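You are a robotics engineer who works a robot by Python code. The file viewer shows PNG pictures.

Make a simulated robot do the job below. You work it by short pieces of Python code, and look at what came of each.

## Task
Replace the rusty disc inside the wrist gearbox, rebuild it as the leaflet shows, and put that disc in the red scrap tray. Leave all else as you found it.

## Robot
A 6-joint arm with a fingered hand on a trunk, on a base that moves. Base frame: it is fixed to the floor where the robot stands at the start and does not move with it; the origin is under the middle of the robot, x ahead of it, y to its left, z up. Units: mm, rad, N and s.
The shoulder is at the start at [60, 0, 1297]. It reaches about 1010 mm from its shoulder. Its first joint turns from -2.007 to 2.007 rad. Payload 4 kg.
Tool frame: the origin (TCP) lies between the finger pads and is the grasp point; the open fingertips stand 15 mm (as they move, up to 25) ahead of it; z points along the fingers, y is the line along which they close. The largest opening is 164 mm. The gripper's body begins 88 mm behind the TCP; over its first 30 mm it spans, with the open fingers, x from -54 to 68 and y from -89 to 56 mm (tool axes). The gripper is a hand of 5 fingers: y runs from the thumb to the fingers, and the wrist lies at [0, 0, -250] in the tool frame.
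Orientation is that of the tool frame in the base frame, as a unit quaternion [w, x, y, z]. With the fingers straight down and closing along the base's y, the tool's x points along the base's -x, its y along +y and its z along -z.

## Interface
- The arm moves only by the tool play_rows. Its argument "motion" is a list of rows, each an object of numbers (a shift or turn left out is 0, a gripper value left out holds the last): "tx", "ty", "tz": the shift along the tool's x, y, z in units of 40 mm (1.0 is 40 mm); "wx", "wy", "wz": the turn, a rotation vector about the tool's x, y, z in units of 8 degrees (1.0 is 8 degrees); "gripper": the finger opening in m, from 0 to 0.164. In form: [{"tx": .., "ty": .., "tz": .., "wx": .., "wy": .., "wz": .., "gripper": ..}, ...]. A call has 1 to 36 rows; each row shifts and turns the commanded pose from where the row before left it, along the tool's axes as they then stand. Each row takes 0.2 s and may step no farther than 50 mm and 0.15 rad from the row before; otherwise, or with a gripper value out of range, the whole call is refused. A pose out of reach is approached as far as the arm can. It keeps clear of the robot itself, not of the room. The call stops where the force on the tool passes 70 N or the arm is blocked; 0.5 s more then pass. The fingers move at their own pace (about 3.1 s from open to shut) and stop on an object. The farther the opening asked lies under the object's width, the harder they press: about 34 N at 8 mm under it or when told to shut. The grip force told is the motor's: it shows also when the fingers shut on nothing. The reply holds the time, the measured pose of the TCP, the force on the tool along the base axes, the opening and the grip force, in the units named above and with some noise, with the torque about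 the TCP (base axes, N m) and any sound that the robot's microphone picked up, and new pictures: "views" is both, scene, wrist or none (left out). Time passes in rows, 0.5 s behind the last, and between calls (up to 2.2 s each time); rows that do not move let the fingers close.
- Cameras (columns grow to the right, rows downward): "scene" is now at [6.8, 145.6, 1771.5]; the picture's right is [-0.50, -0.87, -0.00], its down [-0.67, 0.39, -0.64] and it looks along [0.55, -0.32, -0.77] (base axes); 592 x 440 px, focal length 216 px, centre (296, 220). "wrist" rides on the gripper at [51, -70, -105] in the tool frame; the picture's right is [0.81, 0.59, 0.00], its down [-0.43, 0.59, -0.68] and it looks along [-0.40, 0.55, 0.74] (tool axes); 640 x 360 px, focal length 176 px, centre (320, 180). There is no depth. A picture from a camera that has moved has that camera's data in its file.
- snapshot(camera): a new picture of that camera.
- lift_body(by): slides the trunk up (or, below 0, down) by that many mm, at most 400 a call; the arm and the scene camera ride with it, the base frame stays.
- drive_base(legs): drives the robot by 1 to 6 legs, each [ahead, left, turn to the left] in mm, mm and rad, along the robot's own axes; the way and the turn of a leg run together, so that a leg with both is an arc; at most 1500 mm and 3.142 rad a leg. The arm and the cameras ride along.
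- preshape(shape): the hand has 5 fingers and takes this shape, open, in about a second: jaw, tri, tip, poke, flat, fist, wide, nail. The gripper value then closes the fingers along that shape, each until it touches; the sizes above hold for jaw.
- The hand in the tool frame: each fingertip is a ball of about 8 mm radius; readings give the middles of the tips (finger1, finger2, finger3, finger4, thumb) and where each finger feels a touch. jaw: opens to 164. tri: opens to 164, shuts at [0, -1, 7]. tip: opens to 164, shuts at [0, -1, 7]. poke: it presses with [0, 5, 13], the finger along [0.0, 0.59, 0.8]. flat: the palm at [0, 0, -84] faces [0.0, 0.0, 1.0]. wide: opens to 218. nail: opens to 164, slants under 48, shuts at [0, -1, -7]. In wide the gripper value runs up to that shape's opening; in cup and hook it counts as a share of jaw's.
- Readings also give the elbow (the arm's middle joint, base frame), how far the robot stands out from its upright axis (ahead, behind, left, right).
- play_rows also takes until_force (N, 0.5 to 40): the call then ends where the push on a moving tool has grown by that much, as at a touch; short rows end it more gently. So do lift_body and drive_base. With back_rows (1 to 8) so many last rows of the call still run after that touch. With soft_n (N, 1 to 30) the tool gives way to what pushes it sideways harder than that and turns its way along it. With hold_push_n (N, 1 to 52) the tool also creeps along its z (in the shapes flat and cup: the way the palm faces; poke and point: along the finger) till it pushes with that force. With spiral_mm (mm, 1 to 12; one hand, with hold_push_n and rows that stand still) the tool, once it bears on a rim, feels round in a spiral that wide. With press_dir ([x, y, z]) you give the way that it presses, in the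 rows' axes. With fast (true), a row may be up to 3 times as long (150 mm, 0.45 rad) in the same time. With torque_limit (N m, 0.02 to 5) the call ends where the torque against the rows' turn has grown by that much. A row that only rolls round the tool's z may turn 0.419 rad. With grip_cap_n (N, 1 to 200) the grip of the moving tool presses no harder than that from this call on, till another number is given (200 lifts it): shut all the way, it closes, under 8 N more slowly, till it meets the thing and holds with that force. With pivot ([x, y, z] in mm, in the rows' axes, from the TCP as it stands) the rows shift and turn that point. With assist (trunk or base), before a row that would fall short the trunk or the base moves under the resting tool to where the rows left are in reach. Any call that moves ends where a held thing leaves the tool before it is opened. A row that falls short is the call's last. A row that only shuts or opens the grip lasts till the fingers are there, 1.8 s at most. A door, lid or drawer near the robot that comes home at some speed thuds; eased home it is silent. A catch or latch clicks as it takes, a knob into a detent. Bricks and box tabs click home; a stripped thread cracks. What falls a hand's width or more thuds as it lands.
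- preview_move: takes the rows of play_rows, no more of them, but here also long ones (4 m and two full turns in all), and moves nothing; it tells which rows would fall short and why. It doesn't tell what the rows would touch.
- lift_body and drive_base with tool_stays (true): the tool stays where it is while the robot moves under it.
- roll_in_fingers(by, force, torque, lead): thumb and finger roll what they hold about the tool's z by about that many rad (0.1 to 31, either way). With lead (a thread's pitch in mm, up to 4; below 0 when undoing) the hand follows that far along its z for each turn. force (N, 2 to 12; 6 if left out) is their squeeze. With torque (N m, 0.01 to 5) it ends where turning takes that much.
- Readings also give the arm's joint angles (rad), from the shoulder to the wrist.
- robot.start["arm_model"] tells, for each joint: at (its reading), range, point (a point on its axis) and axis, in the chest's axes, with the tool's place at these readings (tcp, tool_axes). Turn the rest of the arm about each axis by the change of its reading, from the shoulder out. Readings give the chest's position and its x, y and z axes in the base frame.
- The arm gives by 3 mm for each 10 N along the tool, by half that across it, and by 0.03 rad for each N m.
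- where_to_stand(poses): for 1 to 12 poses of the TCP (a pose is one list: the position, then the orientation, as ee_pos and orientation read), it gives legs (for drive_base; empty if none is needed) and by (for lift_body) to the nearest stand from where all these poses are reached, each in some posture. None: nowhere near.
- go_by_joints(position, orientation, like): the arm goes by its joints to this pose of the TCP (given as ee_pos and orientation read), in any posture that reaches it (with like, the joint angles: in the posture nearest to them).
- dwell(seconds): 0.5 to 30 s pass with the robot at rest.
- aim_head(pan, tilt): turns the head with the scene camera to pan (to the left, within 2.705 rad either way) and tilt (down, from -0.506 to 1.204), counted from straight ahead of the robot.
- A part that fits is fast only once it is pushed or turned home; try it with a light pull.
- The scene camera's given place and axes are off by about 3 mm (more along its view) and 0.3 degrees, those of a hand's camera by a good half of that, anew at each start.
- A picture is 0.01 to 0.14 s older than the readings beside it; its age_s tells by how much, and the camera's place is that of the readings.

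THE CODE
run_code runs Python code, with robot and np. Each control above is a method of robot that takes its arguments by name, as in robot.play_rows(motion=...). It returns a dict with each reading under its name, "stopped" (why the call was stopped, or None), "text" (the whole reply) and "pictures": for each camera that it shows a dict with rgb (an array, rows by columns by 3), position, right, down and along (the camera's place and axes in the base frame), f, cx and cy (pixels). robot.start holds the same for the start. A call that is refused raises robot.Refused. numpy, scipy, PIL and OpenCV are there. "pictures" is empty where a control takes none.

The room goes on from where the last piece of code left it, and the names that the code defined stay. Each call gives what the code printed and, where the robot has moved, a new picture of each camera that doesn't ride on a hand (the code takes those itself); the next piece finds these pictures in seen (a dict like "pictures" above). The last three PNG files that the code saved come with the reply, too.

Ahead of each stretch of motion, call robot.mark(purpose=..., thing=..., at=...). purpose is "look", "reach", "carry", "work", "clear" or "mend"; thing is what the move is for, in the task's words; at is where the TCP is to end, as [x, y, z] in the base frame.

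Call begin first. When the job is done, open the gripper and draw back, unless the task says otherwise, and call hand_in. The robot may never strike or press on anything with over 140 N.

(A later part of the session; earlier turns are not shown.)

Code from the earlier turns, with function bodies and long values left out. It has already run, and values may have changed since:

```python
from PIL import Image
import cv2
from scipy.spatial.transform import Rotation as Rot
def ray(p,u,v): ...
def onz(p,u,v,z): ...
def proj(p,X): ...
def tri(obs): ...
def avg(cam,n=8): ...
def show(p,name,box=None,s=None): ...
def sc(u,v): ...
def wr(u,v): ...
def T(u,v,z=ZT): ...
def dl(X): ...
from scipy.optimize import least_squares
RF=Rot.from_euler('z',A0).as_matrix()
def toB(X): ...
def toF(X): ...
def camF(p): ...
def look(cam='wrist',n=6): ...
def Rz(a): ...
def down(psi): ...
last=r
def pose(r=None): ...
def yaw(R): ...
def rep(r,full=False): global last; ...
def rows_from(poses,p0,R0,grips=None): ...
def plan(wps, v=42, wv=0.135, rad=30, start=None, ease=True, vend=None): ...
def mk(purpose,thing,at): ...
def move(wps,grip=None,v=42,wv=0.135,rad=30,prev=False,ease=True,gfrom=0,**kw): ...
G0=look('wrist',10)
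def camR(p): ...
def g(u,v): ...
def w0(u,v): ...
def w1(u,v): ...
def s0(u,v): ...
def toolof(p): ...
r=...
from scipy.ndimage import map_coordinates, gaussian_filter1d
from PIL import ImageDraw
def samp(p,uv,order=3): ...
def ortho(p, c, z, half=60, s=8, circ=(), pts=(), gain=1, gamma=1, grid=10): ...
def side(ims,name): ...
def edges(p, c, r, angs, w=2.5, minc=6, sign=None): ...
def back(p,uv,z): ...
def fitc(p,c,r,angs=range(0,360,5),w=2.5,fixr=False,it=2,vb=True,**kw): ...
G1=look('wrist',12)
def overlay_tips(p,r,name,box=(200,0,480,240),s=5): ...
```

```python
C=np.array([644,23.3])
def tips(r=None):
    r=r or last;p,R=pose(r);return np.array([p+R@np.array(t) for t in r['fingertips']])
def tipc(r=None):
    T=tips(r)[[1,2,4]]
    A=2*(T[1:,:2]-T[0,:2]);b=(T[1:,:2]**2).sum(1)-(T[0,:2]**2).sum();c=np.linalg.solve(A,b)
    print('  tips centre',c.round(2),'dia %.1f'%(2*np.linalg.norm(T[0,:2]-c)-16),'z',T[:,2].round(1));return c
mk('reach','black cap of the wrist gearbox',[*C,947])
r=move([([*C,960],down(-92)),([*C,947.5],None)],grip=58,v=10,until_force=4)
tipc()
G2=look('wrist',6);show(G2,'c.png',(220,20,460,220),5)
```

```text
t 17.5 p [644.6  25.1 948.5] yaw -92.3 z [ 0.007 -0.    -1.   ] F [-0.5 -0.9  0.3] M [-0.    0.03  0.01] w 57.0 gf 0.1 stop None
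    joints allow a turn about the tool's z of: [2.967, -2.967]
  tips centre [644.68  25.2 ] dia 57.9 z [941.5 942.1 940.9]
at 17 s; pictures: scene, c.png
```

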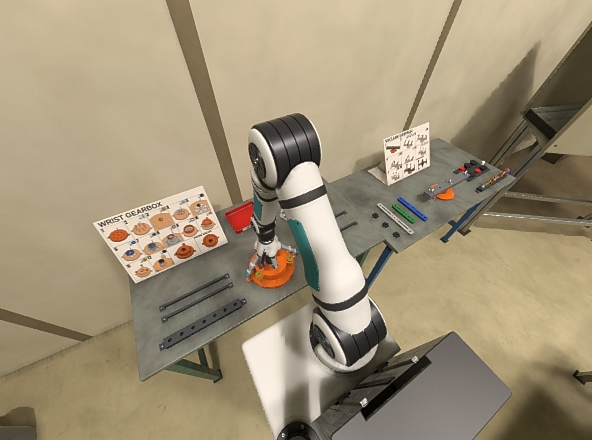

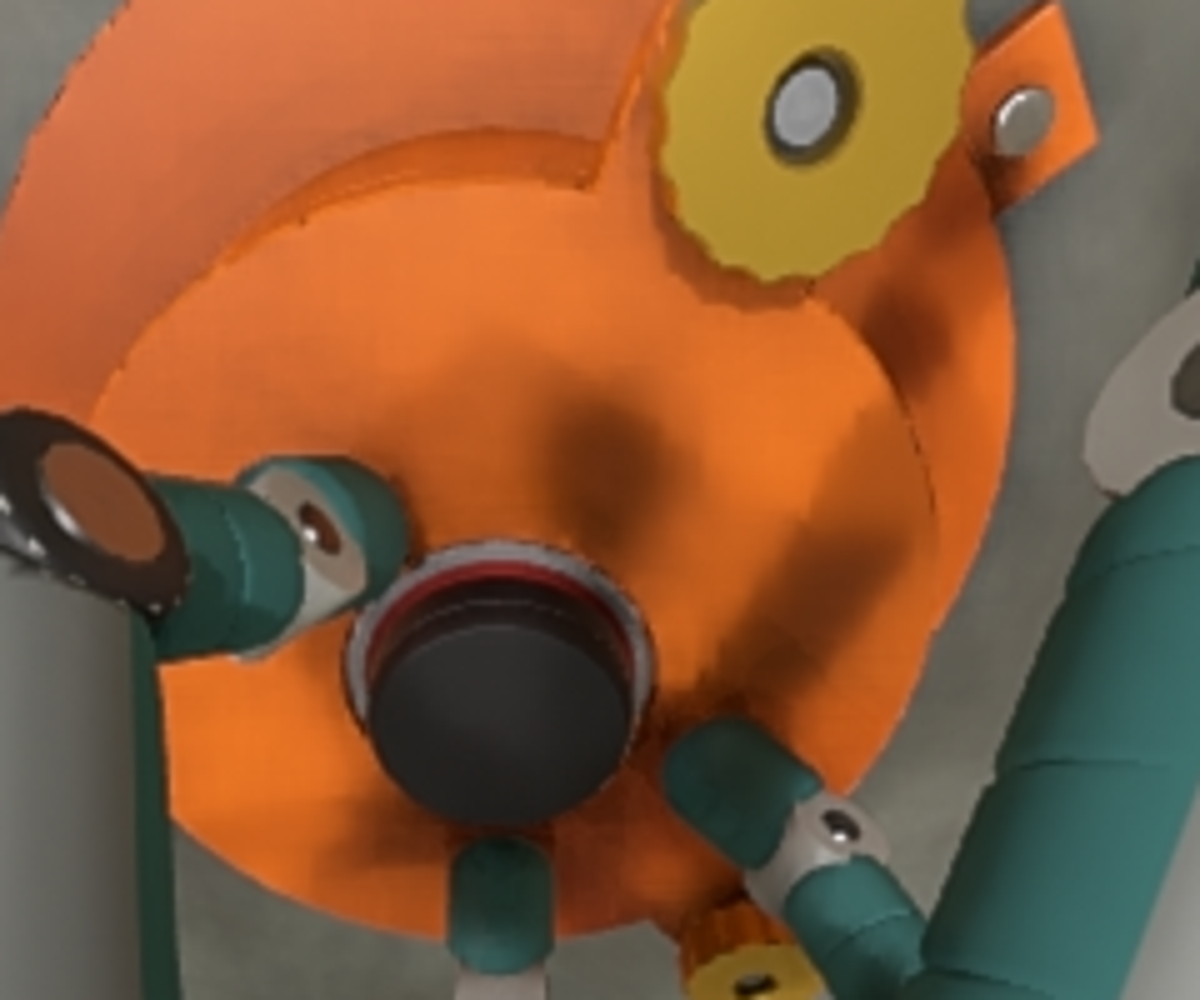

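```python
pv=robot.preview_move(motion=[{'tx':0}])
print(pv)
print(np.array([toB(t) for t in tips()]).round(1))
pv=robot.preview_move(motion=[{'tz':-5}]);print(pv['text'])
p_,R_=pose();print(np.array([toB(t-200*R_[:,2]) for t in tips()]).round(1))
fitc(G2,(643.5,22.5,930),26.5,range(60,170,4),w=1.2,sign=(1,0,-1),fixr=True)
fitc(G2,(643.5,22.5,943.5),20.7,range(0,360,4),w=1.5)
fitc(G2,(601.5,96,942),14.5,range(0,360,5),w=2.5)
print(toolof(G2)[0])
```

```text
{'stopped': None, 'text': 'every row is in reach\nfingertips at the last pose, as now bent (base frame): [[620.0, -93.0, 960.0], [645.0, -203.0, 943.0], [628.0, -244.0, 943.0], [530.0, -300.0, 960.0], [575.0, -197.0, 942.0]]', 'every row is in reach': '', 'fingertips at the last pose, as now bent (base frame)': [[620.0, -93.0, 960.0], [645.0, -203.0, 943.0], [628.0, -244.0, 943.0], [530.0, -300.0, 960.0], [575.0, -197.0, 942.0]], 'pictures': {}}
[[ 621.   -92.8  958.8]
 [ 645.6 -203.5  941.5]
 [ 627.8 -243.6  942.1]
 [ 530.2 -300.4  959.2]
 [ 575.3 -197.4  940.9]]
every row is in reach
fingertips at the last pose, as now bent (base frame): [[619.0, -93.0, 1160.0], [644.0, -203.0, 1143.0], [627.0, -243.0, 1143.0], [529.0, -300.0, 1160.0], [574.0, -196.0, 1142.0]]
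[[ 619.6  -92.2 1158.8]
 [ 644.3 -202.9 1141.5]
 [ 626.5 -243.  1142.1]
 [ 528.9 -299.8 1159.2]
 [ 574.  -196.9 1140.9]]
circle [644.26  23.83 930.  ] r 26.50 n 28 med res 0.10 inl 28
circle [644.57  23.46 943.5 ] r 20.53 n 90 med res 0.21 inl 73
circle [602.16  97.35 942.  ] r 14.70 n 62 med res 0.26 inl 57
[643.02721936  24.13221952 948.50061186]
at 17 s; pictures: scene
```

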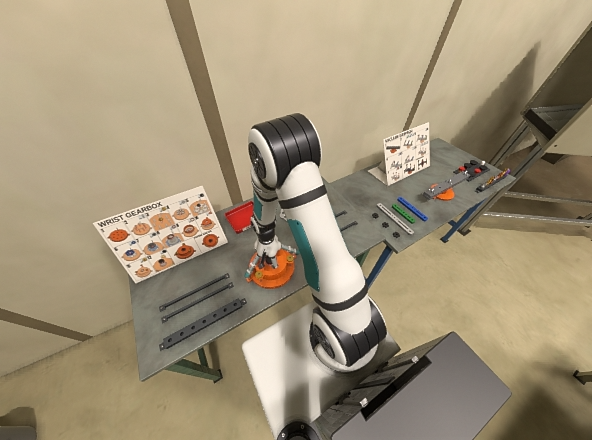

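```python
KEY='fingertips at the last pose, as now bent (base frame)'
rng=np.random.default_rng(0)
def cmdpose(n=10,vb=False):
    T=np.array(last['fingertips']);A=[];B=[]
    for i in range(n):
        t=rng.uniform(-3,3,3)+np.array([0,0,-60*(i%2)])
        pv=robot.preview_move(motion=[dict(tx=t[0]/40,ty=t[1]/40,tz=t[2]/40)])
        if KEY not in pv or 'every row is in reach' not in pv: continue
        A.append(T+t);B.append(np.array(pv[KEY])@RF)
    A=np.vstack(A);B=np.vstack(B)
    R,_=Rot.align_vectors(B-B.mean(0),A-A.mean(0));R=R.as_matrix();p=B.mean(0)-R@A.mean(0)
    if vb: print('  cmd',p.round(2),'yaw %.1f'%yaw(R),R[:,2].round(4),'rms %.2f'%np.std(A@R.T+p-B),'meas-cmd',(pose()[0]-p).round(1))
    return p,R
import time;t0=time.time()
for i in range(2):cmdpose(vb=True)
print(time.time()-t0)
def move(wps,grip=None,v=42,wv=0.135,rad=30,prev=False,ease=True,gfrom=0,tail=0,**kw):
    ps,p0,R0=plan(wps,v,wv,rad,start=cmdpose(),ease=ease)
    ps=ps+[ps[-1]]*tail
    g=[None]*len(ps)
    if grip is not None: g[min(gfrom,len(ps)-1) if gfrom>=0 else gfrom]=grip
    rows=rows_from(ps,p0,R0,g)
    if prev:
        print(len(rows),robot.preview_move(motion=rows[:36])['text']);return
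    for i in range(0,len(rows),36):
        r=rep(robot.play_rows(motion=rows[i:i+36],**kw))
        if r['stopped']: break
    return r
def grip(w,n=1,**kw):
    r=rep(robot.play_rows(motion=[{'gripper':w/1000}]+[{'tx':0}]*(n-1),**kw));tipc();return r
```

```text
cmd [644.15  25.19 949.45] yaw -92.2 [ 0.0031  0.0022 -1.    ] rms 0.37 meas-cmd [ 0.4 -0.1 -0.9]
  cmd [644.15  25.24 949.48] yaw -92.2 [ 0.0045  0.0041 -1.    ] rms 0.37 meas-cmd [ 0.4 -0.1 -1. ]
2.6489617824554443
at 17 s; pictures: scene
```

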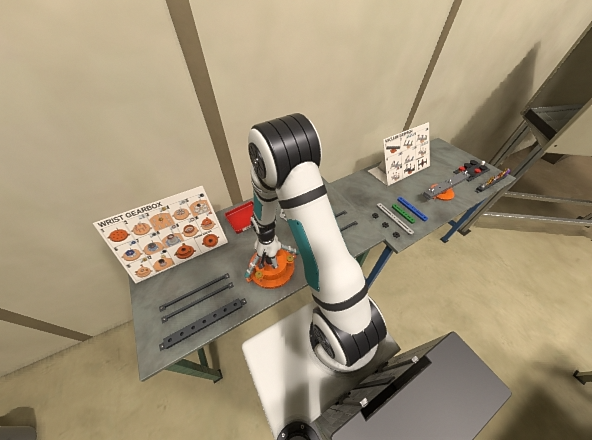

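```python
def cmdpose(n=12,vb=False):
    T=np.array(last['fingertips']);A=[];B=[]
    p_,R_=pose()
    u=np.array([235,10,0])-p_*[1,1,0];u/=np.linalg.norm(u);s=np.cross([0,0,1],u)
    if np.hypot(p_[0]-235,p_[1]-10)<480: u=-u
    lev=[np.zeros(3),np.array([0,0,110.])+30*u,60*u+90*s,60*u-90*s]
    for i in range(n):
        t=rng.uniform(-3,3,3)+R_.T@lev[i%4]
        pv=robot.preview_move(motion=[dict(tx=t[0]/40,ty=t[1]/40,tz=t[2]/40)])
        if KEY not in pv or 'every row is in reach' not in pv: continue
        A.append(t);B.append(np.array(pv[KEY])@RF)
    A=np.array(A);B=np.array(B);Bm=B.mean(1)
    if len(A)>=8: R,_=Rot.align_vectors(Bm-Bm.mean(0),A-A.mean(0));R=R.as_matrix()
    else: R=R_;print('  few previews',len(A))
    k=[1,2,4]
    p=B[:,k].mean((0,1))-R@(A.mean(0)+T[k].mean(0))
    if vb: print('  cmd',p.round(2),'yaw %.1f'%yaw(R),R[:,2].round(4),'meas-cmd',(pose()[0]-p).round(1))
    return p,R
for i in range(2):cmdpose(vb=True)
mk('reach','black cap of the wrist gearbox',[644.5,24,947])
move([([644.3,24.2,947.8],down(-92))],grip=48,v=10,until_force=4)
r=grip(30,3,grip_cap_n=20);print(r['text'])
G3=look('wrist',6);show(G3,'c.png',(220,20,460,220),5)
```

```text
  cmd [644.22  25.3  949.49] yaw -92.1 [ 4.5e-03  6.0e-04 -1.0e+00] meas-cmd [ 0.3 -0.2 -1. ]
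  cmd [644.29  25.28 949.41] yaw -92.1 [ 0.0056  0.001  -1.    ] meas-cmd [ 0.3 -0.2 -0.9]
t 18.2 p [644.4  24.  947.3] yaw -91.9 z [ 0.003  0.    -1.   ] F [ 0.1 -0.2  0.1] M [ 0.01  0.02 -0.03] w 50.1 gf 0.6 stop None
    joints allow a turn about the tool's z of: [2.967, -2.967]
t 19.5 p [643.7  25.  949. ] yaw -92.0 z [ 0.  0. -1.] F [-0.3  1.6  3.1] M [ 0.01  0.06 -0.08] w 45.0 gf 19.9 stop None
    mean force: [-0.22, 0.88, 1.0]
    touch: [-, [11.6, 18.5, 7.2], [-13.4, 17.7, 7.2], -, [-0.5, -21.2, 7.6]]
    joints allow a turn about the tool's z of: [2.967, -2.967]
  tips centre [645.23  24.46] dia 36.0 z [944.2 944.2 944.2]
time_s: 19.5
ee_pos: [608.5, -211.3, 949.0]
orientation: [0.0, 0.836, 0.549, 0.0]
force: [0.3, 1.6, 3.1]
mean force: [-0.22, 0.88, 1.0]
moment: [0.03, 0.05, -0.08]
grip_width: 45.0
finger_force: 19.9
shape: tip
fingertips: [[100.1, -32.8, -0.1], [15.9, 21.8, 4.8], [-15.9, 22.5, 4.8], [-100.4, -33.5, 0.1], [0.1, -24.4, 4.8]]
touch: [-, [11.6, 18.5, 7.2], [-13.4, 17.7, 7.2], -, [-0.5, -21.2, 7.6]]
joint angles: [-0.033, 0.602, 0.0, 2.185, 0.005, 0.354, 0.065]
elbow: [440.1, -152.2, 1565.4]
joints allow a turn about the tool's z of: [2.967, -2.967]
trunk travel left (down, up): [-825.0, 165.0]
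robot x, y, heading: [164.9, -54.9, -0.381]
stands out: [534.0, 344.0, 311.0, 316.0]
chest position: [167.8, -53.1, 1296.9]
chest axes: [[0.9312, -0.3644, -0.0012], [0.3644, 0.9312, -0.001], [0.0015, 0.0005, 1.0]]
head pan, tilt: [-0.525, 0.881]
at 20 s; pictures: scene, c.png
```

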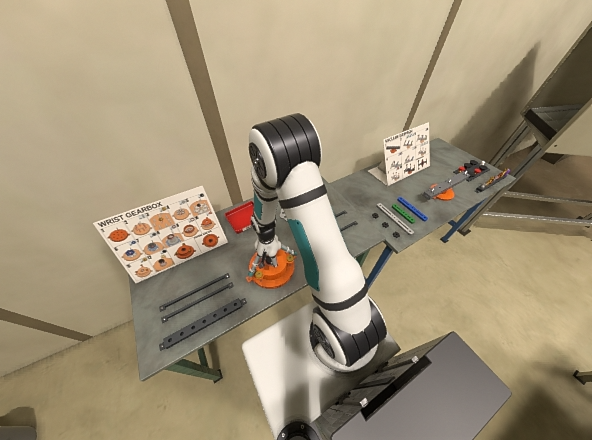

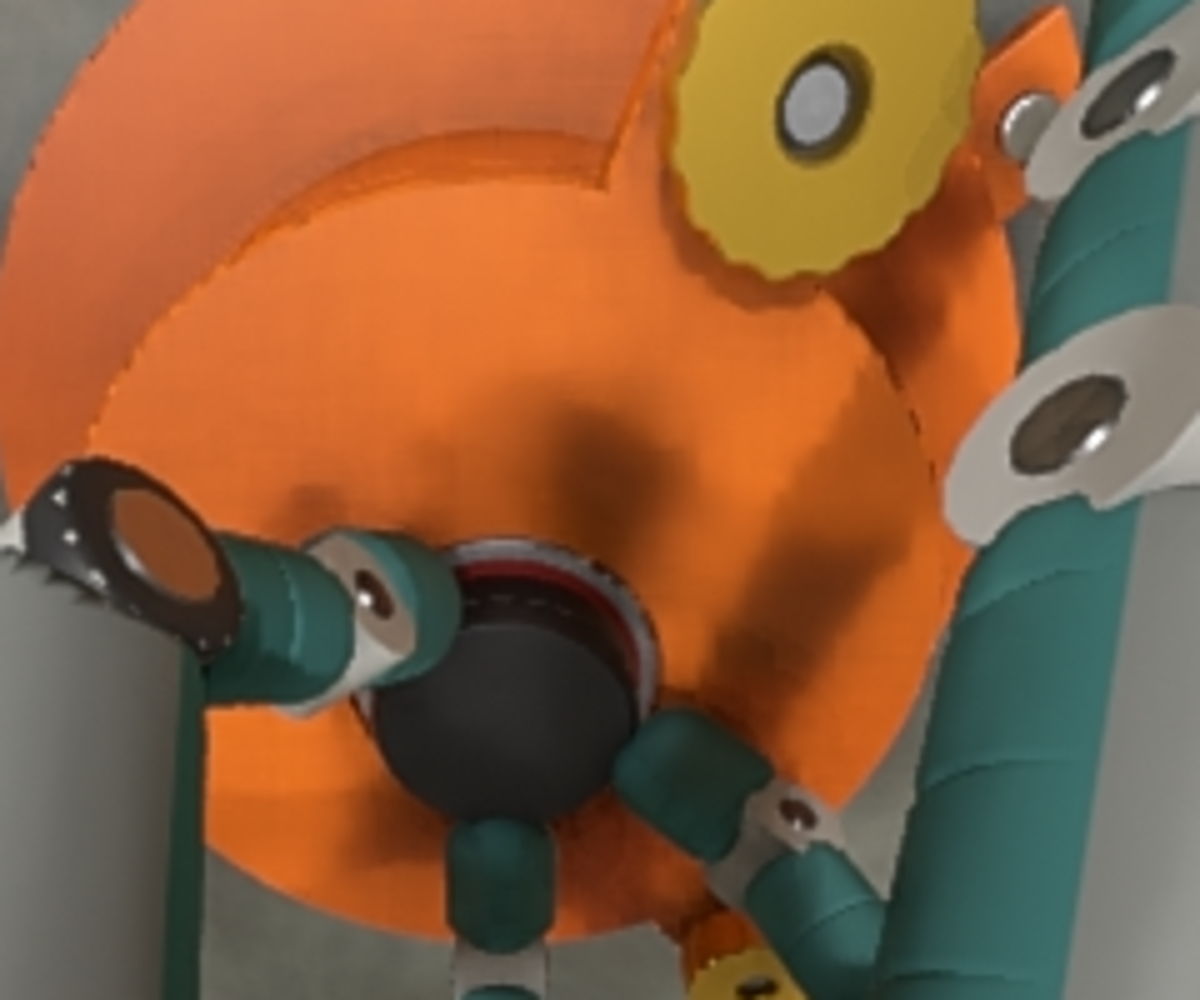

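```python
mk('mend','black cap of the wrist gearbox',[644.5,24.4,944])
r=grip(54,2);print(r['fingertips'])
r=move([([644.5,24.4,940],down(-92))],v=2,ease=False,until_force=2.5)
tipc();print(r['text'])
cmdpose(vb=True)
```

```text
t 21.2 p [644.   24.9 948. ] yaw -92.0 z [ 0.003 -0.002 -1.   ] F [-0.1 -0.3 -0.7] M [ 0.01  0.02 -0.02] w 52.7 gf 0.0 stop None
    mean force: [-0.09, 0.52, 0.9]
    joints allow a turn about the tool's z of: [2.967, -2.967]
  tips centre [643.51  25.64] dia 52.3 z [941.3 941.9 941.4]
[[105.7, -33.4, -4.3], [19.8, 27.8, 6.7], [-19.6, 26.9, 6.2], [-105.0, -34.1, -4.2], [-0.2, -34.7, 6.5]]
t 22.4 p [644.6  24.  946.2] yaw -92.0 z [ 0.003 -0.002 -1.   ] F [ 0.3  0.1 -0.1] M [-0.02  0.01 -0.02] w 55.3 gf 0.1 stop stopped in row 3: the force on the tool changed by as much as was asked; the commanded pose now lies on the row's line, as far along as the tool got
    joints allow a turn about the tool's z of: [2.967, -2.967]
    stopped in row 3: the force on the tool changed by as much as was asked; the commanded pose now lies on the row's line, as far along as the tool got
  tips centre [644.42  23.14] dia 54.4 z [941.  939.6 940.3]
time_s: 22.4
ee_pos: [609.0, -212.5, 946.2]
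orientation: [0.002, 0.836, 0.549, 0.0]
force: [0.3, 0.0, -0.1]
moment: [-0.01, 0.02, -0.02]
grip_width: 55.3
finger_force: 0.1
shape: tip
fingertips: [[111.0, -34.9, -8.9], [21.4, 27.1, 5.2], [-21.2, 28.6, 6.7], [-112.5, -37.2, -9.6], [0.0, -35.3, 5.8]]
joint angles: [-0.033, 0.611, 0.0, 2.182, 0.003, 0.347, 0.065]
elbow: [444.4, -153.8, 1564.0]
joints allow a turn about the tool's z of: [2.967, -2.967]
trunk travel left (down, up): [-825.0, 165.0]
robot x, y, heading: [164.9, -54.9, -0.381]
stands out: [538.0, 344.0, 311.0, 316.0]
chest position: [168.0, -53.4, 1296.8]
chest axes: [[0.9312, -0.3644, -0.0014], [0.3644, 0.9312, -0.0009], [0.0017, 0.0003, 1.0]]
head pan, tilt: [-0.525, 0.881]
stopped in row 3: the force on the tool changed by as much as was asked; the commanded pose now lies on the row's line, as far along as the tool got
  cmd [644.3   23.92 945.58] yaw -92.0 [ 0.0015  0.0012 -1.    ] meas-cmd [0.3 0.1 0.6]
at 22 s; pictures: scene
```

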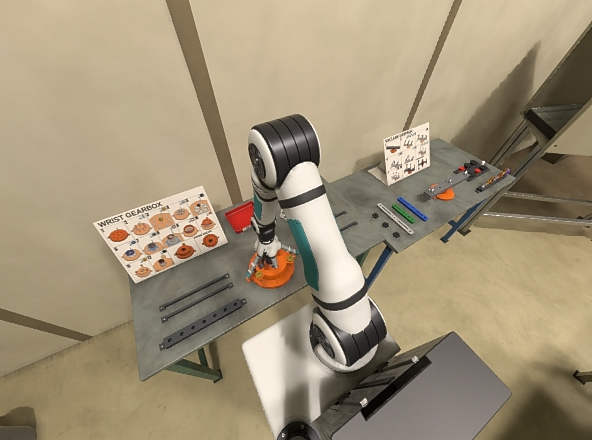

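```python
mk('reach','black cap of the wrist gearbox',[644.5,24.4,946])
r=grip(34,3,grip_cap_n=16);print(r['fingertips'])
G3=look('wrist',6);show(G3,'c.png',(220,20,460,220),5)
cmdpose(vb=True)
fitc(G3,(644.5,23.5,943.5),20.7,range(0,360,4),w=1.5)
```

```text
t 24.1 p [644.6  23.7 946.1] yaw -92.0 z [-0.001 -0.002 -1.   ] F [-1.   1.3  0.3] M [0.01 0.03 0.  ] w 40.8 gf 16.1 stop None
    mean force: [0.04, 0.31, 0.08]
    touch: [-, [12.7, 18.7, 5.7], [-13.2, 17.4, 4.9], -, [-1.1, -21.4, 5.8]]
    joints allow a turn about the tool's z of: [2.967, -2.967]
  tips centre [645.61  25.  ] dia 36.5 z [940.5 941.  940.4]
[[95.8, -30.9, 2.5], [16.5, 22.4, 5.5], [-15.3, 21.3, 5.1], [-97.5, -31.4, 0.8], [-0.3, -25.2, 5.7]]
  cmd [643.73  24.22 945.24] yaw -92.0 [ 1.e-04  6.e-04 -1.e+00] meas-cmd [ 0.9 -0.5  0.9]
circle [644.62  23.47 943.5 ] r 21.28 n 87 med res 0.42 inl 50
at 24 s; pictures: scene, c.png
```

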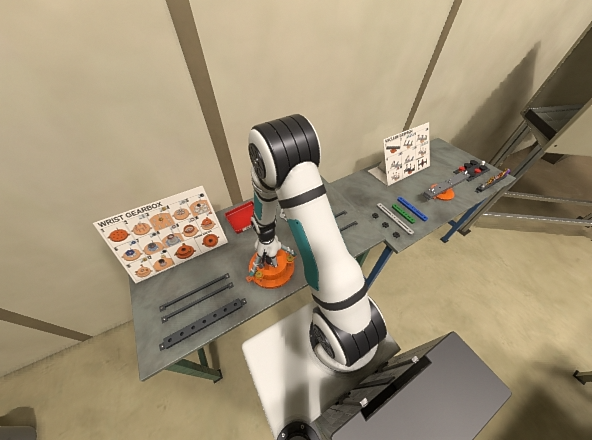

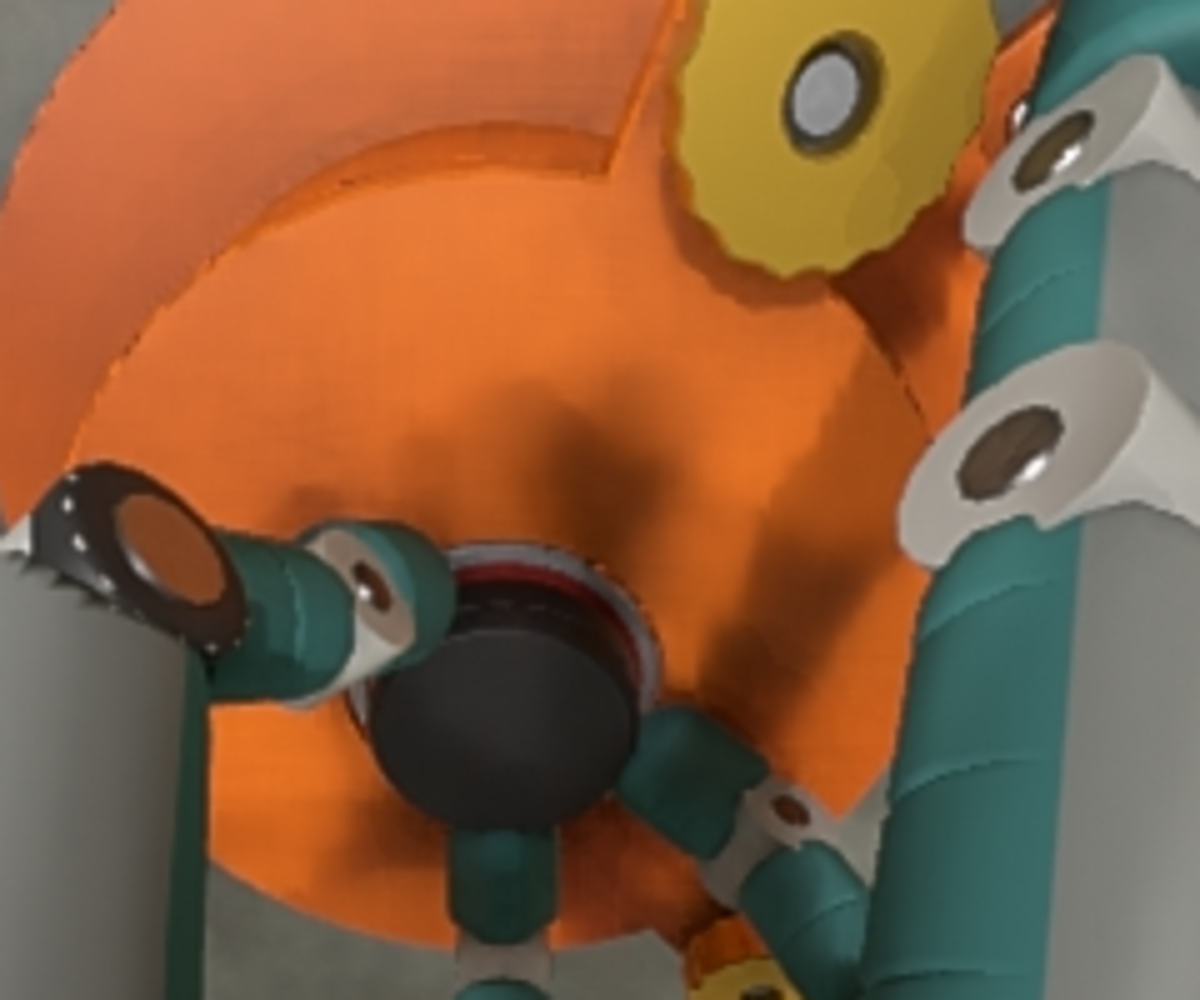

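```python
log={}
log['cap_grip']=(pose(),cmdpose(),last['fingertips'],G3)
mk('work','black cap of the wrist gearbox',[644.3,24.2,958])
r=move([([644.3,24.2,958],down(-92))],v=2.5,ease=False,until_force=22)
tipc()
G4=look('wrist',6);show(G4,'c.png',(220,20,460,220),5)
```

```text
t 25.7 p [646.1  24.5 961.7] yaw -91.9 z [ 0.  0. -1.] F [0.6 0.  0.2] M [ 0.01 -0.02  0.02] w 40.0 gf 16.1 stop None
    touch: [-, [12.7, 18.8, 6.9], [-13.0, 18.0, 7.1], -, [-0.8, -21.2, 6.2]]
    joints allow a turn about the tool's z of: [2.967, -2.967]
    heard: pop
  tips centre [646.96  24.19] dia 36.2 z [955.6 956.1 956. ]
at 26 s; pictures: scene, c.png
```

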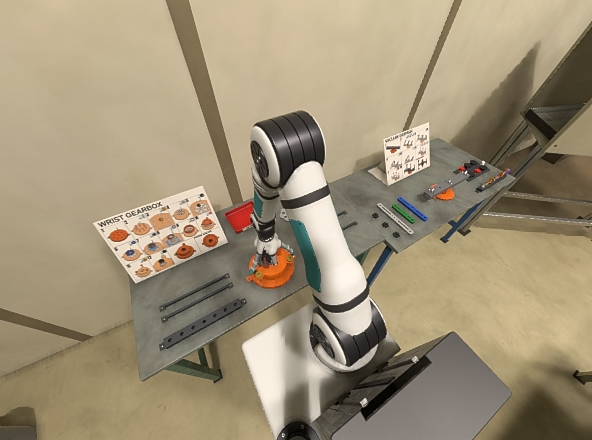

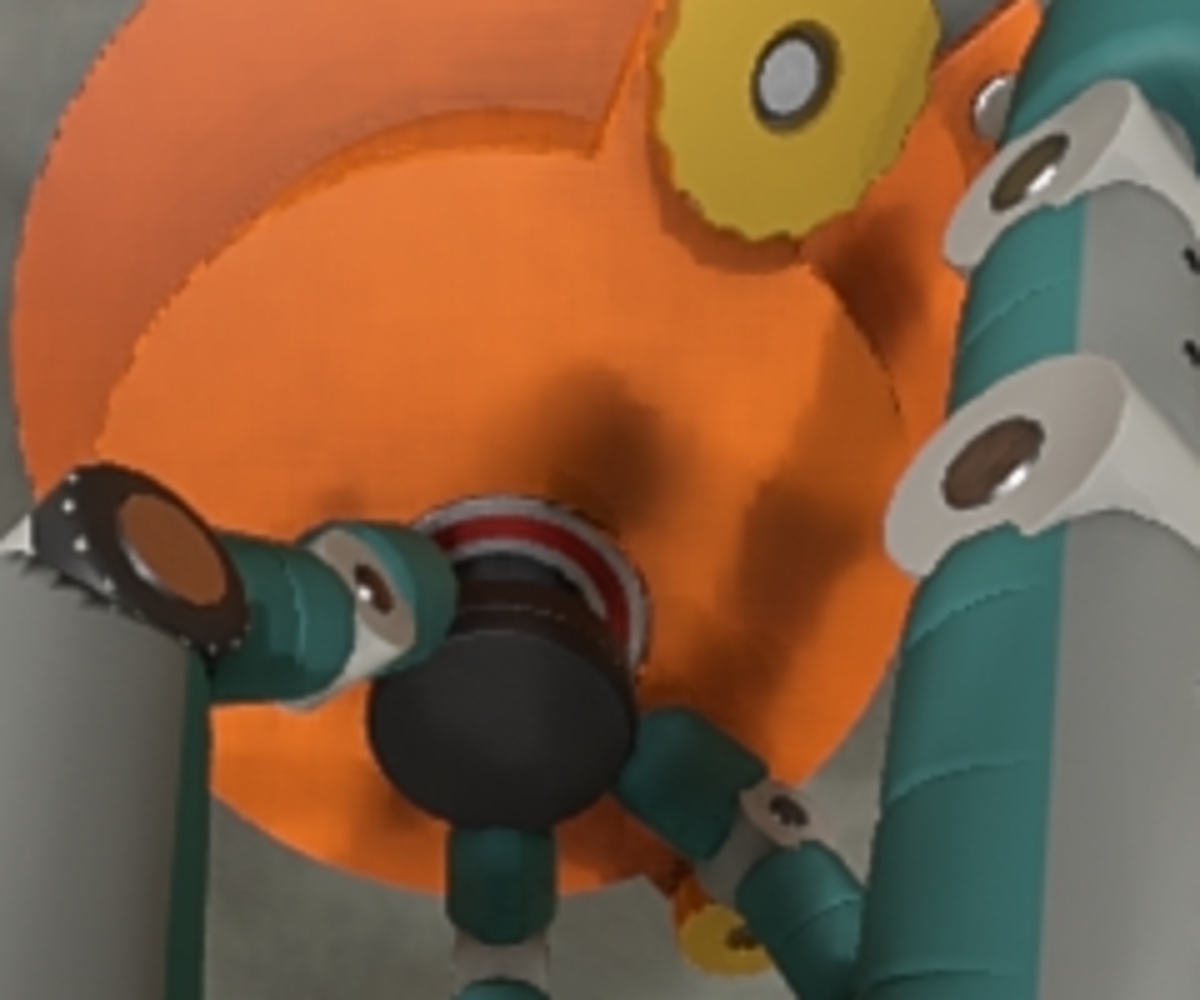

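```python
PSI=-92
def setdown(xy,z_hi,z_lo,psi=PSI,f=3,v=3,**kw):
    return move([([*xy,z_lo],down(psi))],v=v,ease=False,until_force=f,**kw)
spot={'cap':(803,-105)}
mk('carry','black cap of the wrist gearbox',[*spot['cap'],882])
move([([646,23,990],None),([*spot['cap'],985],None),([*spot['cap'],897],down(PSI))],v=36,rad=45)
K0=look('wrist',6);show(K0,'b.png',s=2)
r=setdown(spot['cap'],897,872)
tipc();print(r['fingertips']);cmdpose(vb=True)
K1=look('wrist',6);show(K1,'c.png',(220,20,460,220),5)
```

```text
t 29.1 p [ 803.9 -104.8  897.8] yaw -91.9 z [ 0.001  0.002 -1.   ] F [0.5 0.7 0.2] M [0.02 0.02 0.  ] w 40.6 gf 15.9 stop None
    touch: [-, [12.0, 18.2, 5.1], [-12.9, 18.6, 5.4], -, [-0.9, -20.8, 6.1]]
    joints allow a turn about the tool's z of: [3.142, -2.793]
t 31.7 p [ 804.3 -107.9  874.7] yaw -91.9 z [ 0.  0. -1.] F [-0.2 -0.3  0.9] M [-0.01 -0.03  0.  ] w 41.2 gf 16.2 stop stopped in row 9: the force on the tool changed by as much as was asked; the commanded pose now lies on the row's line, as far along as the tool got
    touch: [-, [11.6, 18.6, 5.0], [-13.4, 18.1, 5.7], -, [-1.7, -21.4, 5.4]]
    joints allow a turn about the tool's z of: [3.142, -2.793]
    stopped in row 9: the force on the tool changed by as much as was asked; the commanded pose now lies on the row's line, as far along as the tool got
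  tips centre [ 805.08 -108.22] dia 36.3 z [868.6 869.1 868.7]
[[95.5, -31.1, 3.2], [15.0, 22.0, 6.1], [-15.0, 22.4, 5.6], [-92.0, -29.3, 4.9], [0.2, -25.4, 6.0]]
  cmd [ 803.05 -104.95  874.58] yaw -92.0 [-0.0016  0.0017 -1.    ] meas-cmd [ 1.3 -3.   0.1]
at 32 s; pictures: scene, b.png, c.png
```

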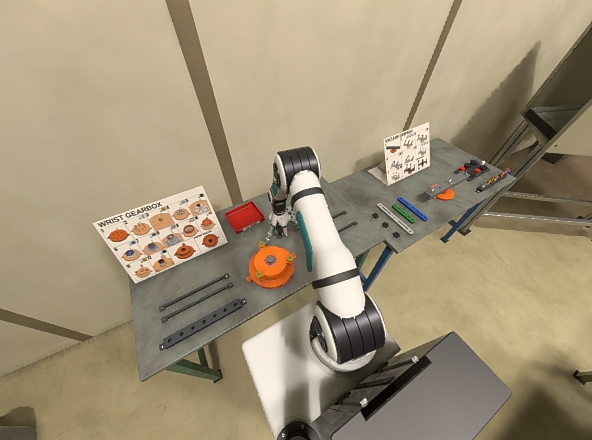

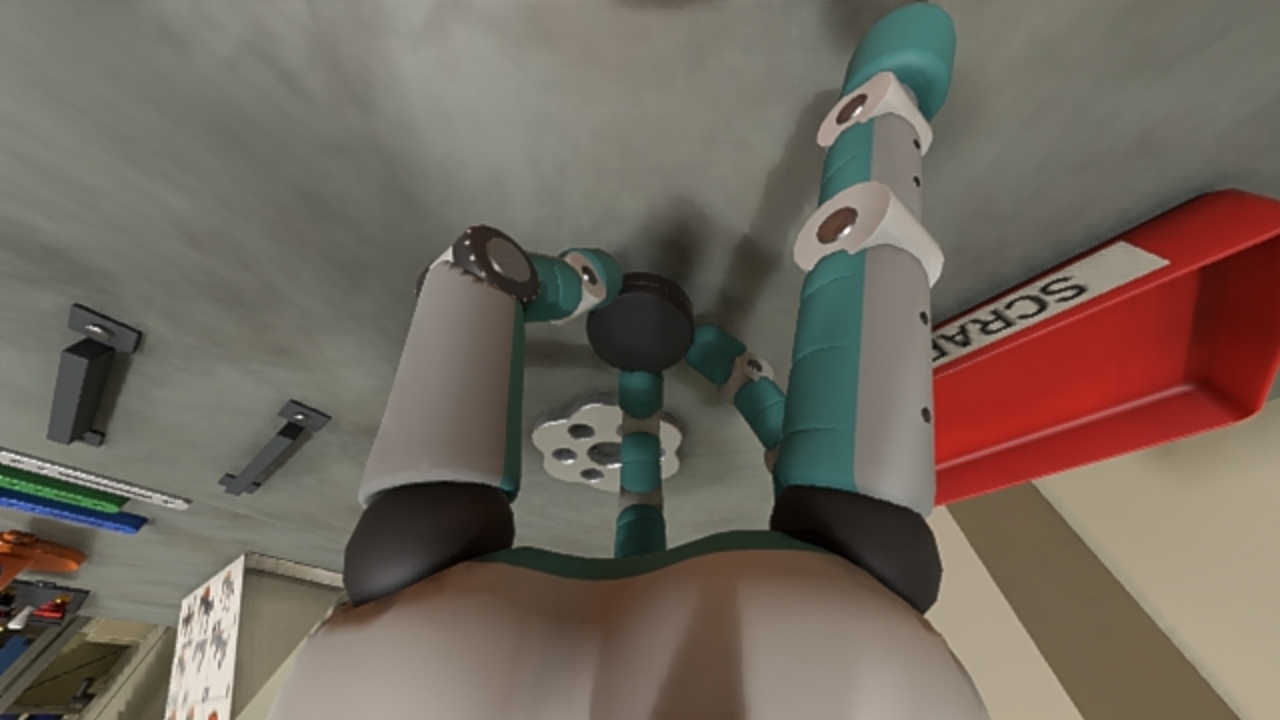

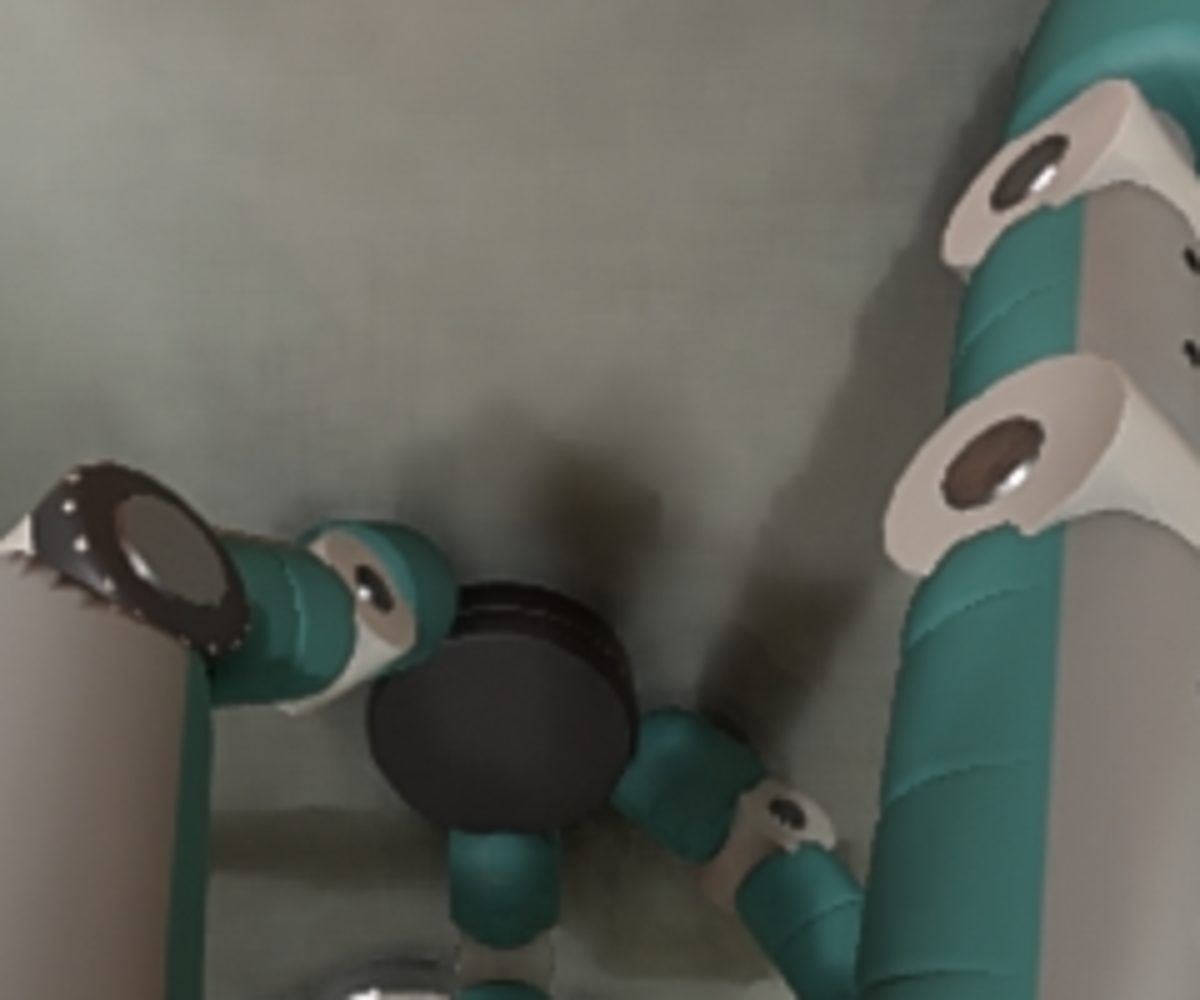

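```python
ZT=860.5
log['cap_set']=(pose(),cmdpose(),last['fingertips'],K1)
mk('clear','black cap of the wrist gearbox',[803,-105,900])
grip(52,1)
K2=look('wrist',6);log['cap_rel']=K2
NUT={'B':np.array([729.3,24.0]),'L':np.array([602.1,97.8]),'R':np.array([601.7,-49.4])}
mk('reach','rear thumb nut',[*NUT['B'],968])
move([([803,-106,975],None),([*NUT['B'],985],None),([*NUT['B'],968],None)],v=36,rad=45)
N0=look('wrist',8);show(N0,'b.png',s=2)
side([ortho(N0,NUT['B'],943,30,12),ortho(K2,(804,-107),873,30,12,gamma=.6)],'c.png')
fitc(N0,(*NUT['B'],943),14.5,range(0,360,5),w=2.5);print(toolof(N0)[0],last['fingertips'])
```

```text
t 33.2 p [ 804.3 -108.   874.8] yaw -91.9 z [ 0.  0. -1.] F [ 0.1 -0.1  2.1] M [-0.04  0.04  0.01] w 53.7 gf 10.3 stop None
    mean force: [0.15, -0.13, 1.01]
    touch: [-, [21.5, 25.6, 14.8], [-21.5, 23.4, 15.1], -, [-0.2, -34.9, 15.1]]
    joints allow a turn about the tool's z of: [3.142, -2.793]
  tips centre [ 804.35 -106.46] dia 52.3 z [868.5 869.6 869.3]
t 34.0 p [ 804.3 -105.7  876.3] yaw -91.9 z [ 0.  0. -1.] F [0.3 0.  0.8] M [ 0.01 -0.01 -0.02] w 52.2 gf 0.0 stop stopped in row 2: the held thing left the tool; the commanded pose is now the measured one
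    touch: [-, [18.9, 27.0, 16.2], -, -, -]
    joints allow a turn about the tool's z of: [3.142, -2.793]
    stopped in row 2: the held thing left the tool; the commanded pose is now the measured one
Traceback (most recent call last):
  File "code24", line 12, in <module>
    fitc(N0,(*NUT['B'],943),14.5,range(0,360,5),w=2.5);print(toolof(N0)[0],last['fingertips'])
    ~~~~^^^^^^^^^^^^^^^^^^^^^^^^^^^^^^^^^^^^^^^^^^^^^^
  File "code14", line 54, in fitc
    E=edges(p,c,r,list(angs),w if i==0 else min(w,1.8),**kw);X=back(p,E,c[2])
                                                               ~~~~^^^^^^^^^^
  File "code14", line 49, in back
    d=np.array(p['along'])+np.outer((uv[:,0]-p['cx'])/p['f'],p['right'])+np.outer((uv[:,1]-p['cy'])/p['f'],p['down'])
                                     ~~^^^^^
IndexError: too many indices for array: array is 1-dimensional, but 2 were indexed
at 34 s; pictures: scene, b.png, c.png
```

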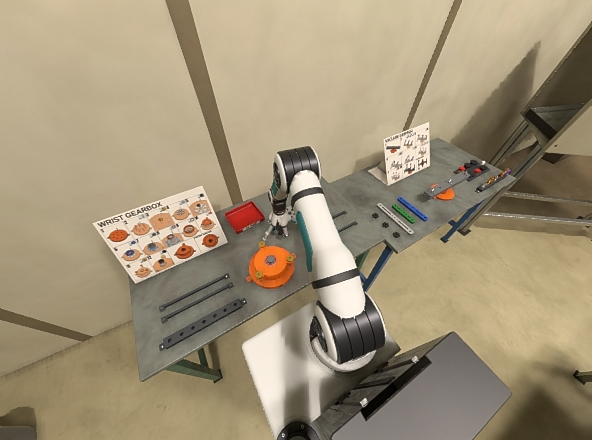

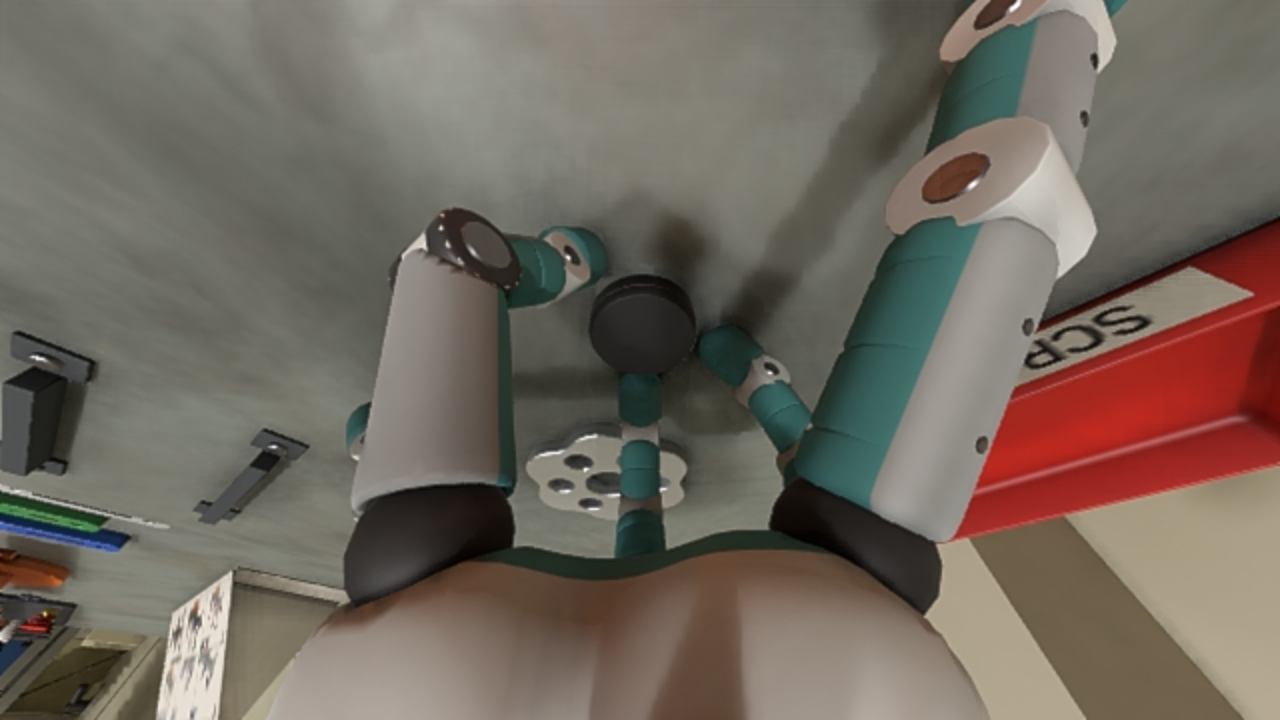

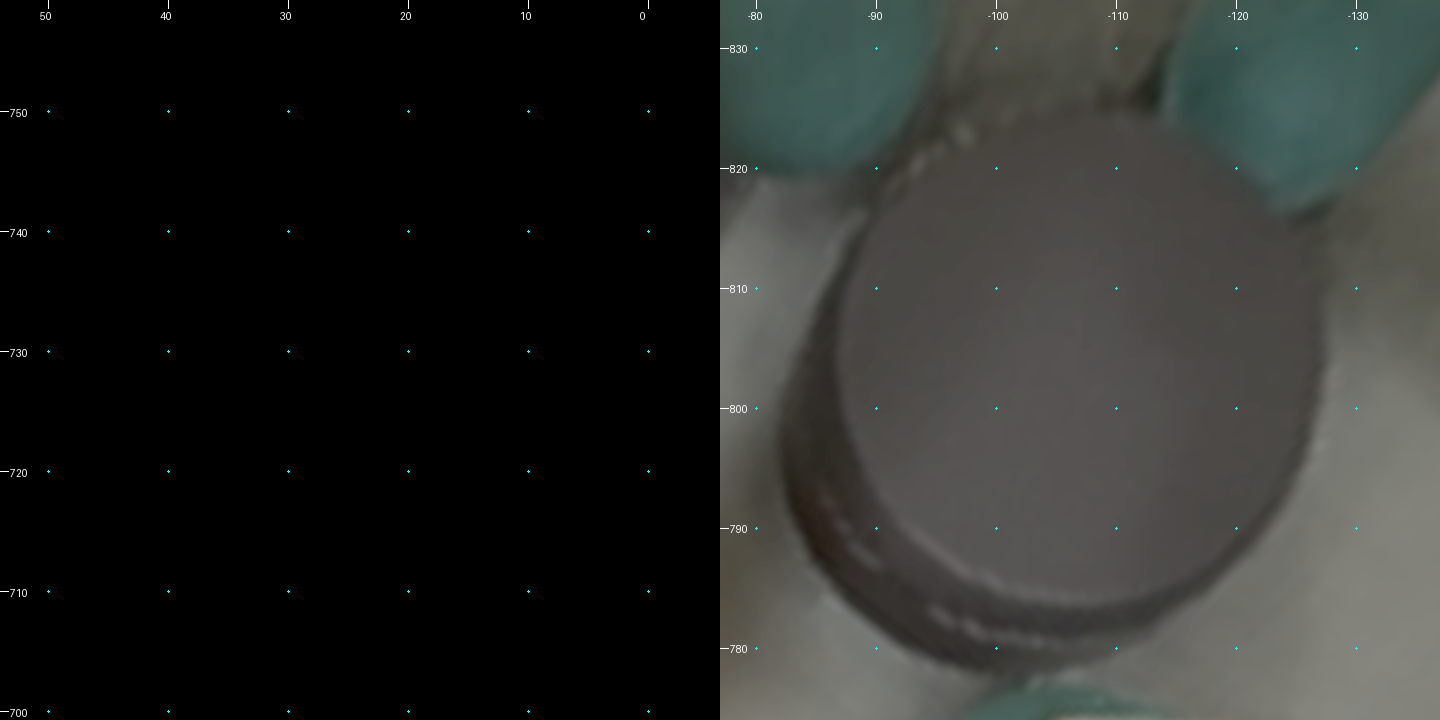

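```python
ZT=860.
move([([804,-106,975],None),([*NUT['B'],985],None),([*NUT['B'],968],down(PSI))],v=36,rad=45)
N0=look('wrist',8);show(N0,'b.png',s=2)
side([ortho(N0,NUT['B'],943,30,12)],'c.png')
fitc(N0,(*NUT['B'],943),14.5,range(0,360,5),w=2.5);print(toolof(N0)[0],last['fingertips'])
```

```text
t 36.5 p [728.9  24.  969.1] yaw -91.9 z [ 0.  0. -1.] F [-0.6  0.3 -0.1] M [-0.02 -0.02  0.02] w 52.2 gf 0.1 stop None
    joints allow a turn about the tool's z of: [2.967, -2.967]
circle [729.69  23.48 943.  ] r 14.76 n 72 med res 0.21 inl 57
[726.88484351  22.89904619 968.67239167] [[113.2, -35.4, -10.8], [19.8, 28.4, 6.9], [-20.3, 27.4, 6.9], [-113.1, -37.8, -10.9], [-0.5, -33.1, 7.3]]
at 37 s; pictures: scene, b.png, c.png
```

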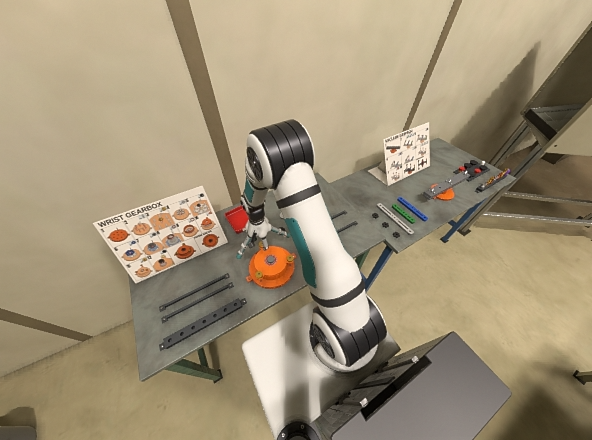

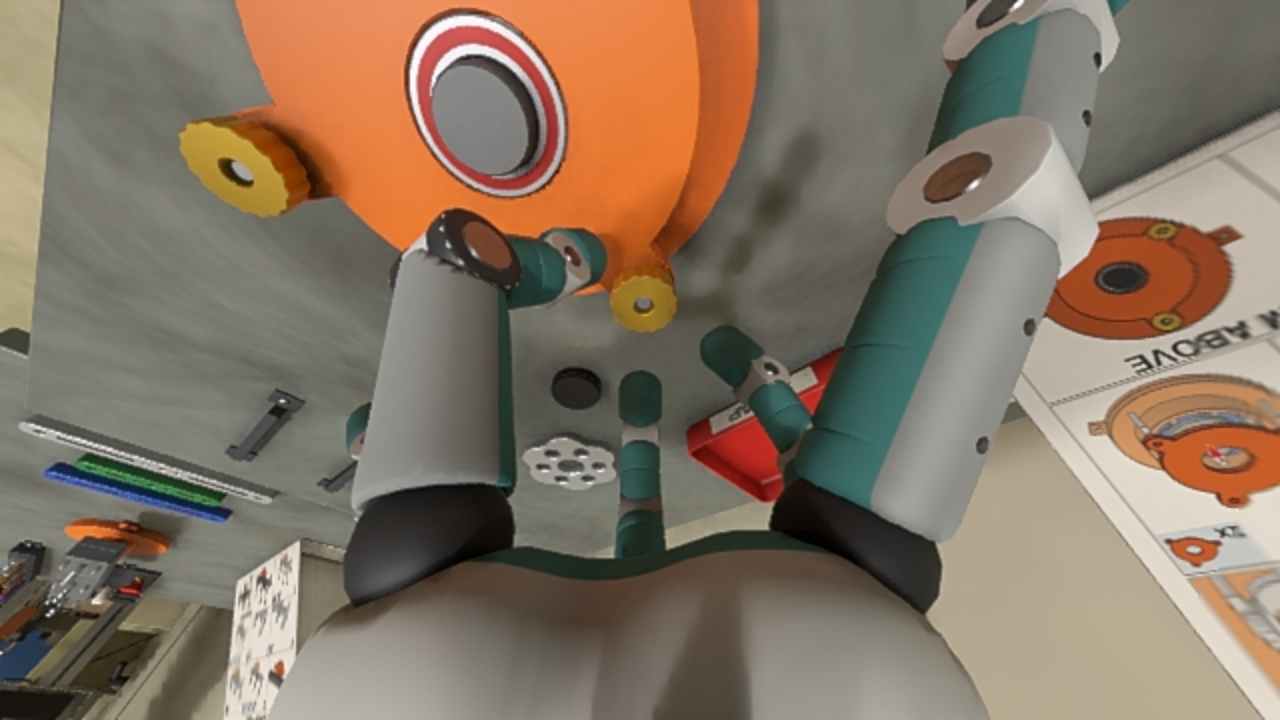

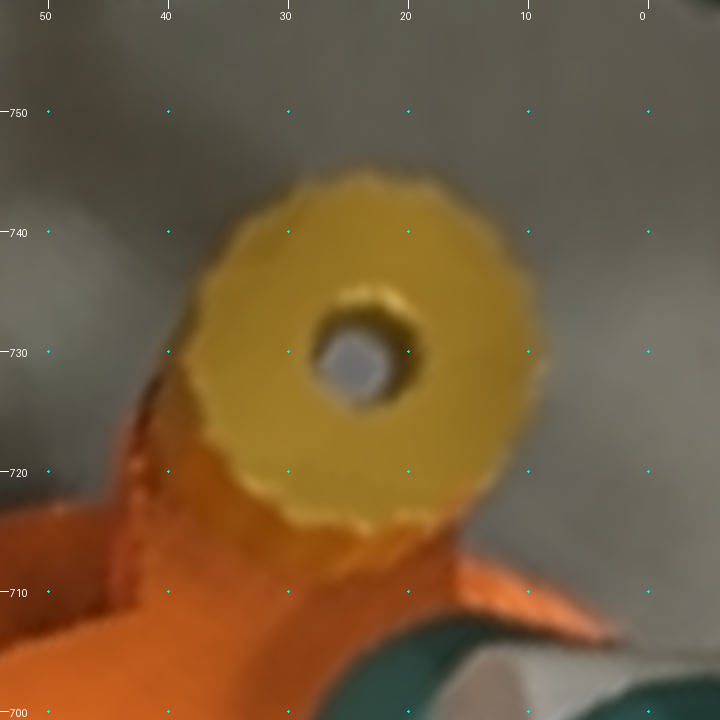

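```python
mk('reach','rear thumb nut',[729.6,23.8,947.3])
move([([729.6,23.8,947.3],down(PSI))],grip=39,v=8,until_force=4)
tipc()
N1=look('wrist',8)
mk('work','rear thumb nut',[729.6,23.8,949])
r=rep(robot.roll_in_fingers(by=-6.28,force=8,lead=-1.5),True)
N2=look('wrist',8)
side([ortho(N1,NUT['B'],943,30,12),ortho(N2,NUT['B'],943,30,12)],'c.png')
fitc(N1,(*NUT['B'],943),14.5,range(0,360,5),w=2.5);fitc(N2,(*NUT['B'],943),14.5,range(0,360,5),w=2.5)
show(N2,'b.png',s=2)
```

```text
t 37.8 p [729.5  24.  949.2] yaw -91.9 z [ 0.  0. -1.] F [-0.1  0.4  0.7] M [ 0.01 -0.02  0.  ] w 38.9 gf 0.1 stop None
    joints allow a turn about the tool's z of: [2.967, -2.967]
  tips centre [729.46  25.28] dia 39.6 z [942.8 942.8 941.7]
t 74.0 p [729.7  27.  949.3] yaw -92.0 z [ 0.     0.007 -1.   ] F [-0.6  0.4 -0.1] M [ 0.01  0.   -0.01] w 32.7 gf 0.0 stop None
    time_s: 74.0
    ee_pos: [689.4, -240.8, 949.3]
    orientation: [-0.002, 0.836, 0.549, 0.003]
    force: [-0.4, 0.6, -0.1]
    mean force: [-0.2, -0.43, 0.01]
    moment: [0.01, 0.0, -0.01]
    grip_width: 32.7
    finger_force: 0.0
    shape: tip
    fingertips: [[110.0, -35.0, -7.8], [15.5, 20.5, 6.8], [-14.7, 19.7, 7.8], [-109.2, -35.3, -6.4], [-0.1, -25.1, 6.5]]
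    joint angles: [-0.026, 0.723, 0.0, 1.911, 0.019, 0.503, 0.045]
    elbow: [465.7, -164.7, 1535.8]
    trunk travel left (down, up): [-825.0, 165.0]
    robot x, y, heading: [164.9, -54.9, -0.381]
    stands out: [616.0, 344.0, 311.0, 316.0]
    chest position: [168.8, -54.3, 1295.3]
    chest axes: [[0.9312, -0.3644, -0.0017], [0.3644, 0.9312, -0.0009], [0.0019, 0.0002, 1.0]]
    head pan, tilt: [-0.525, 0.881]
    fingers rolled: -6.283
    strokes: 4
circle [731.69  22.48 943.  ] r 14.86 n 72 med res 0.25 inl 58
circle [731.97  23.59 943.  ] r 14.89 n 72 med res 0.26 inl 54
at 74 s; pictures: scene, c.png, b.png
```

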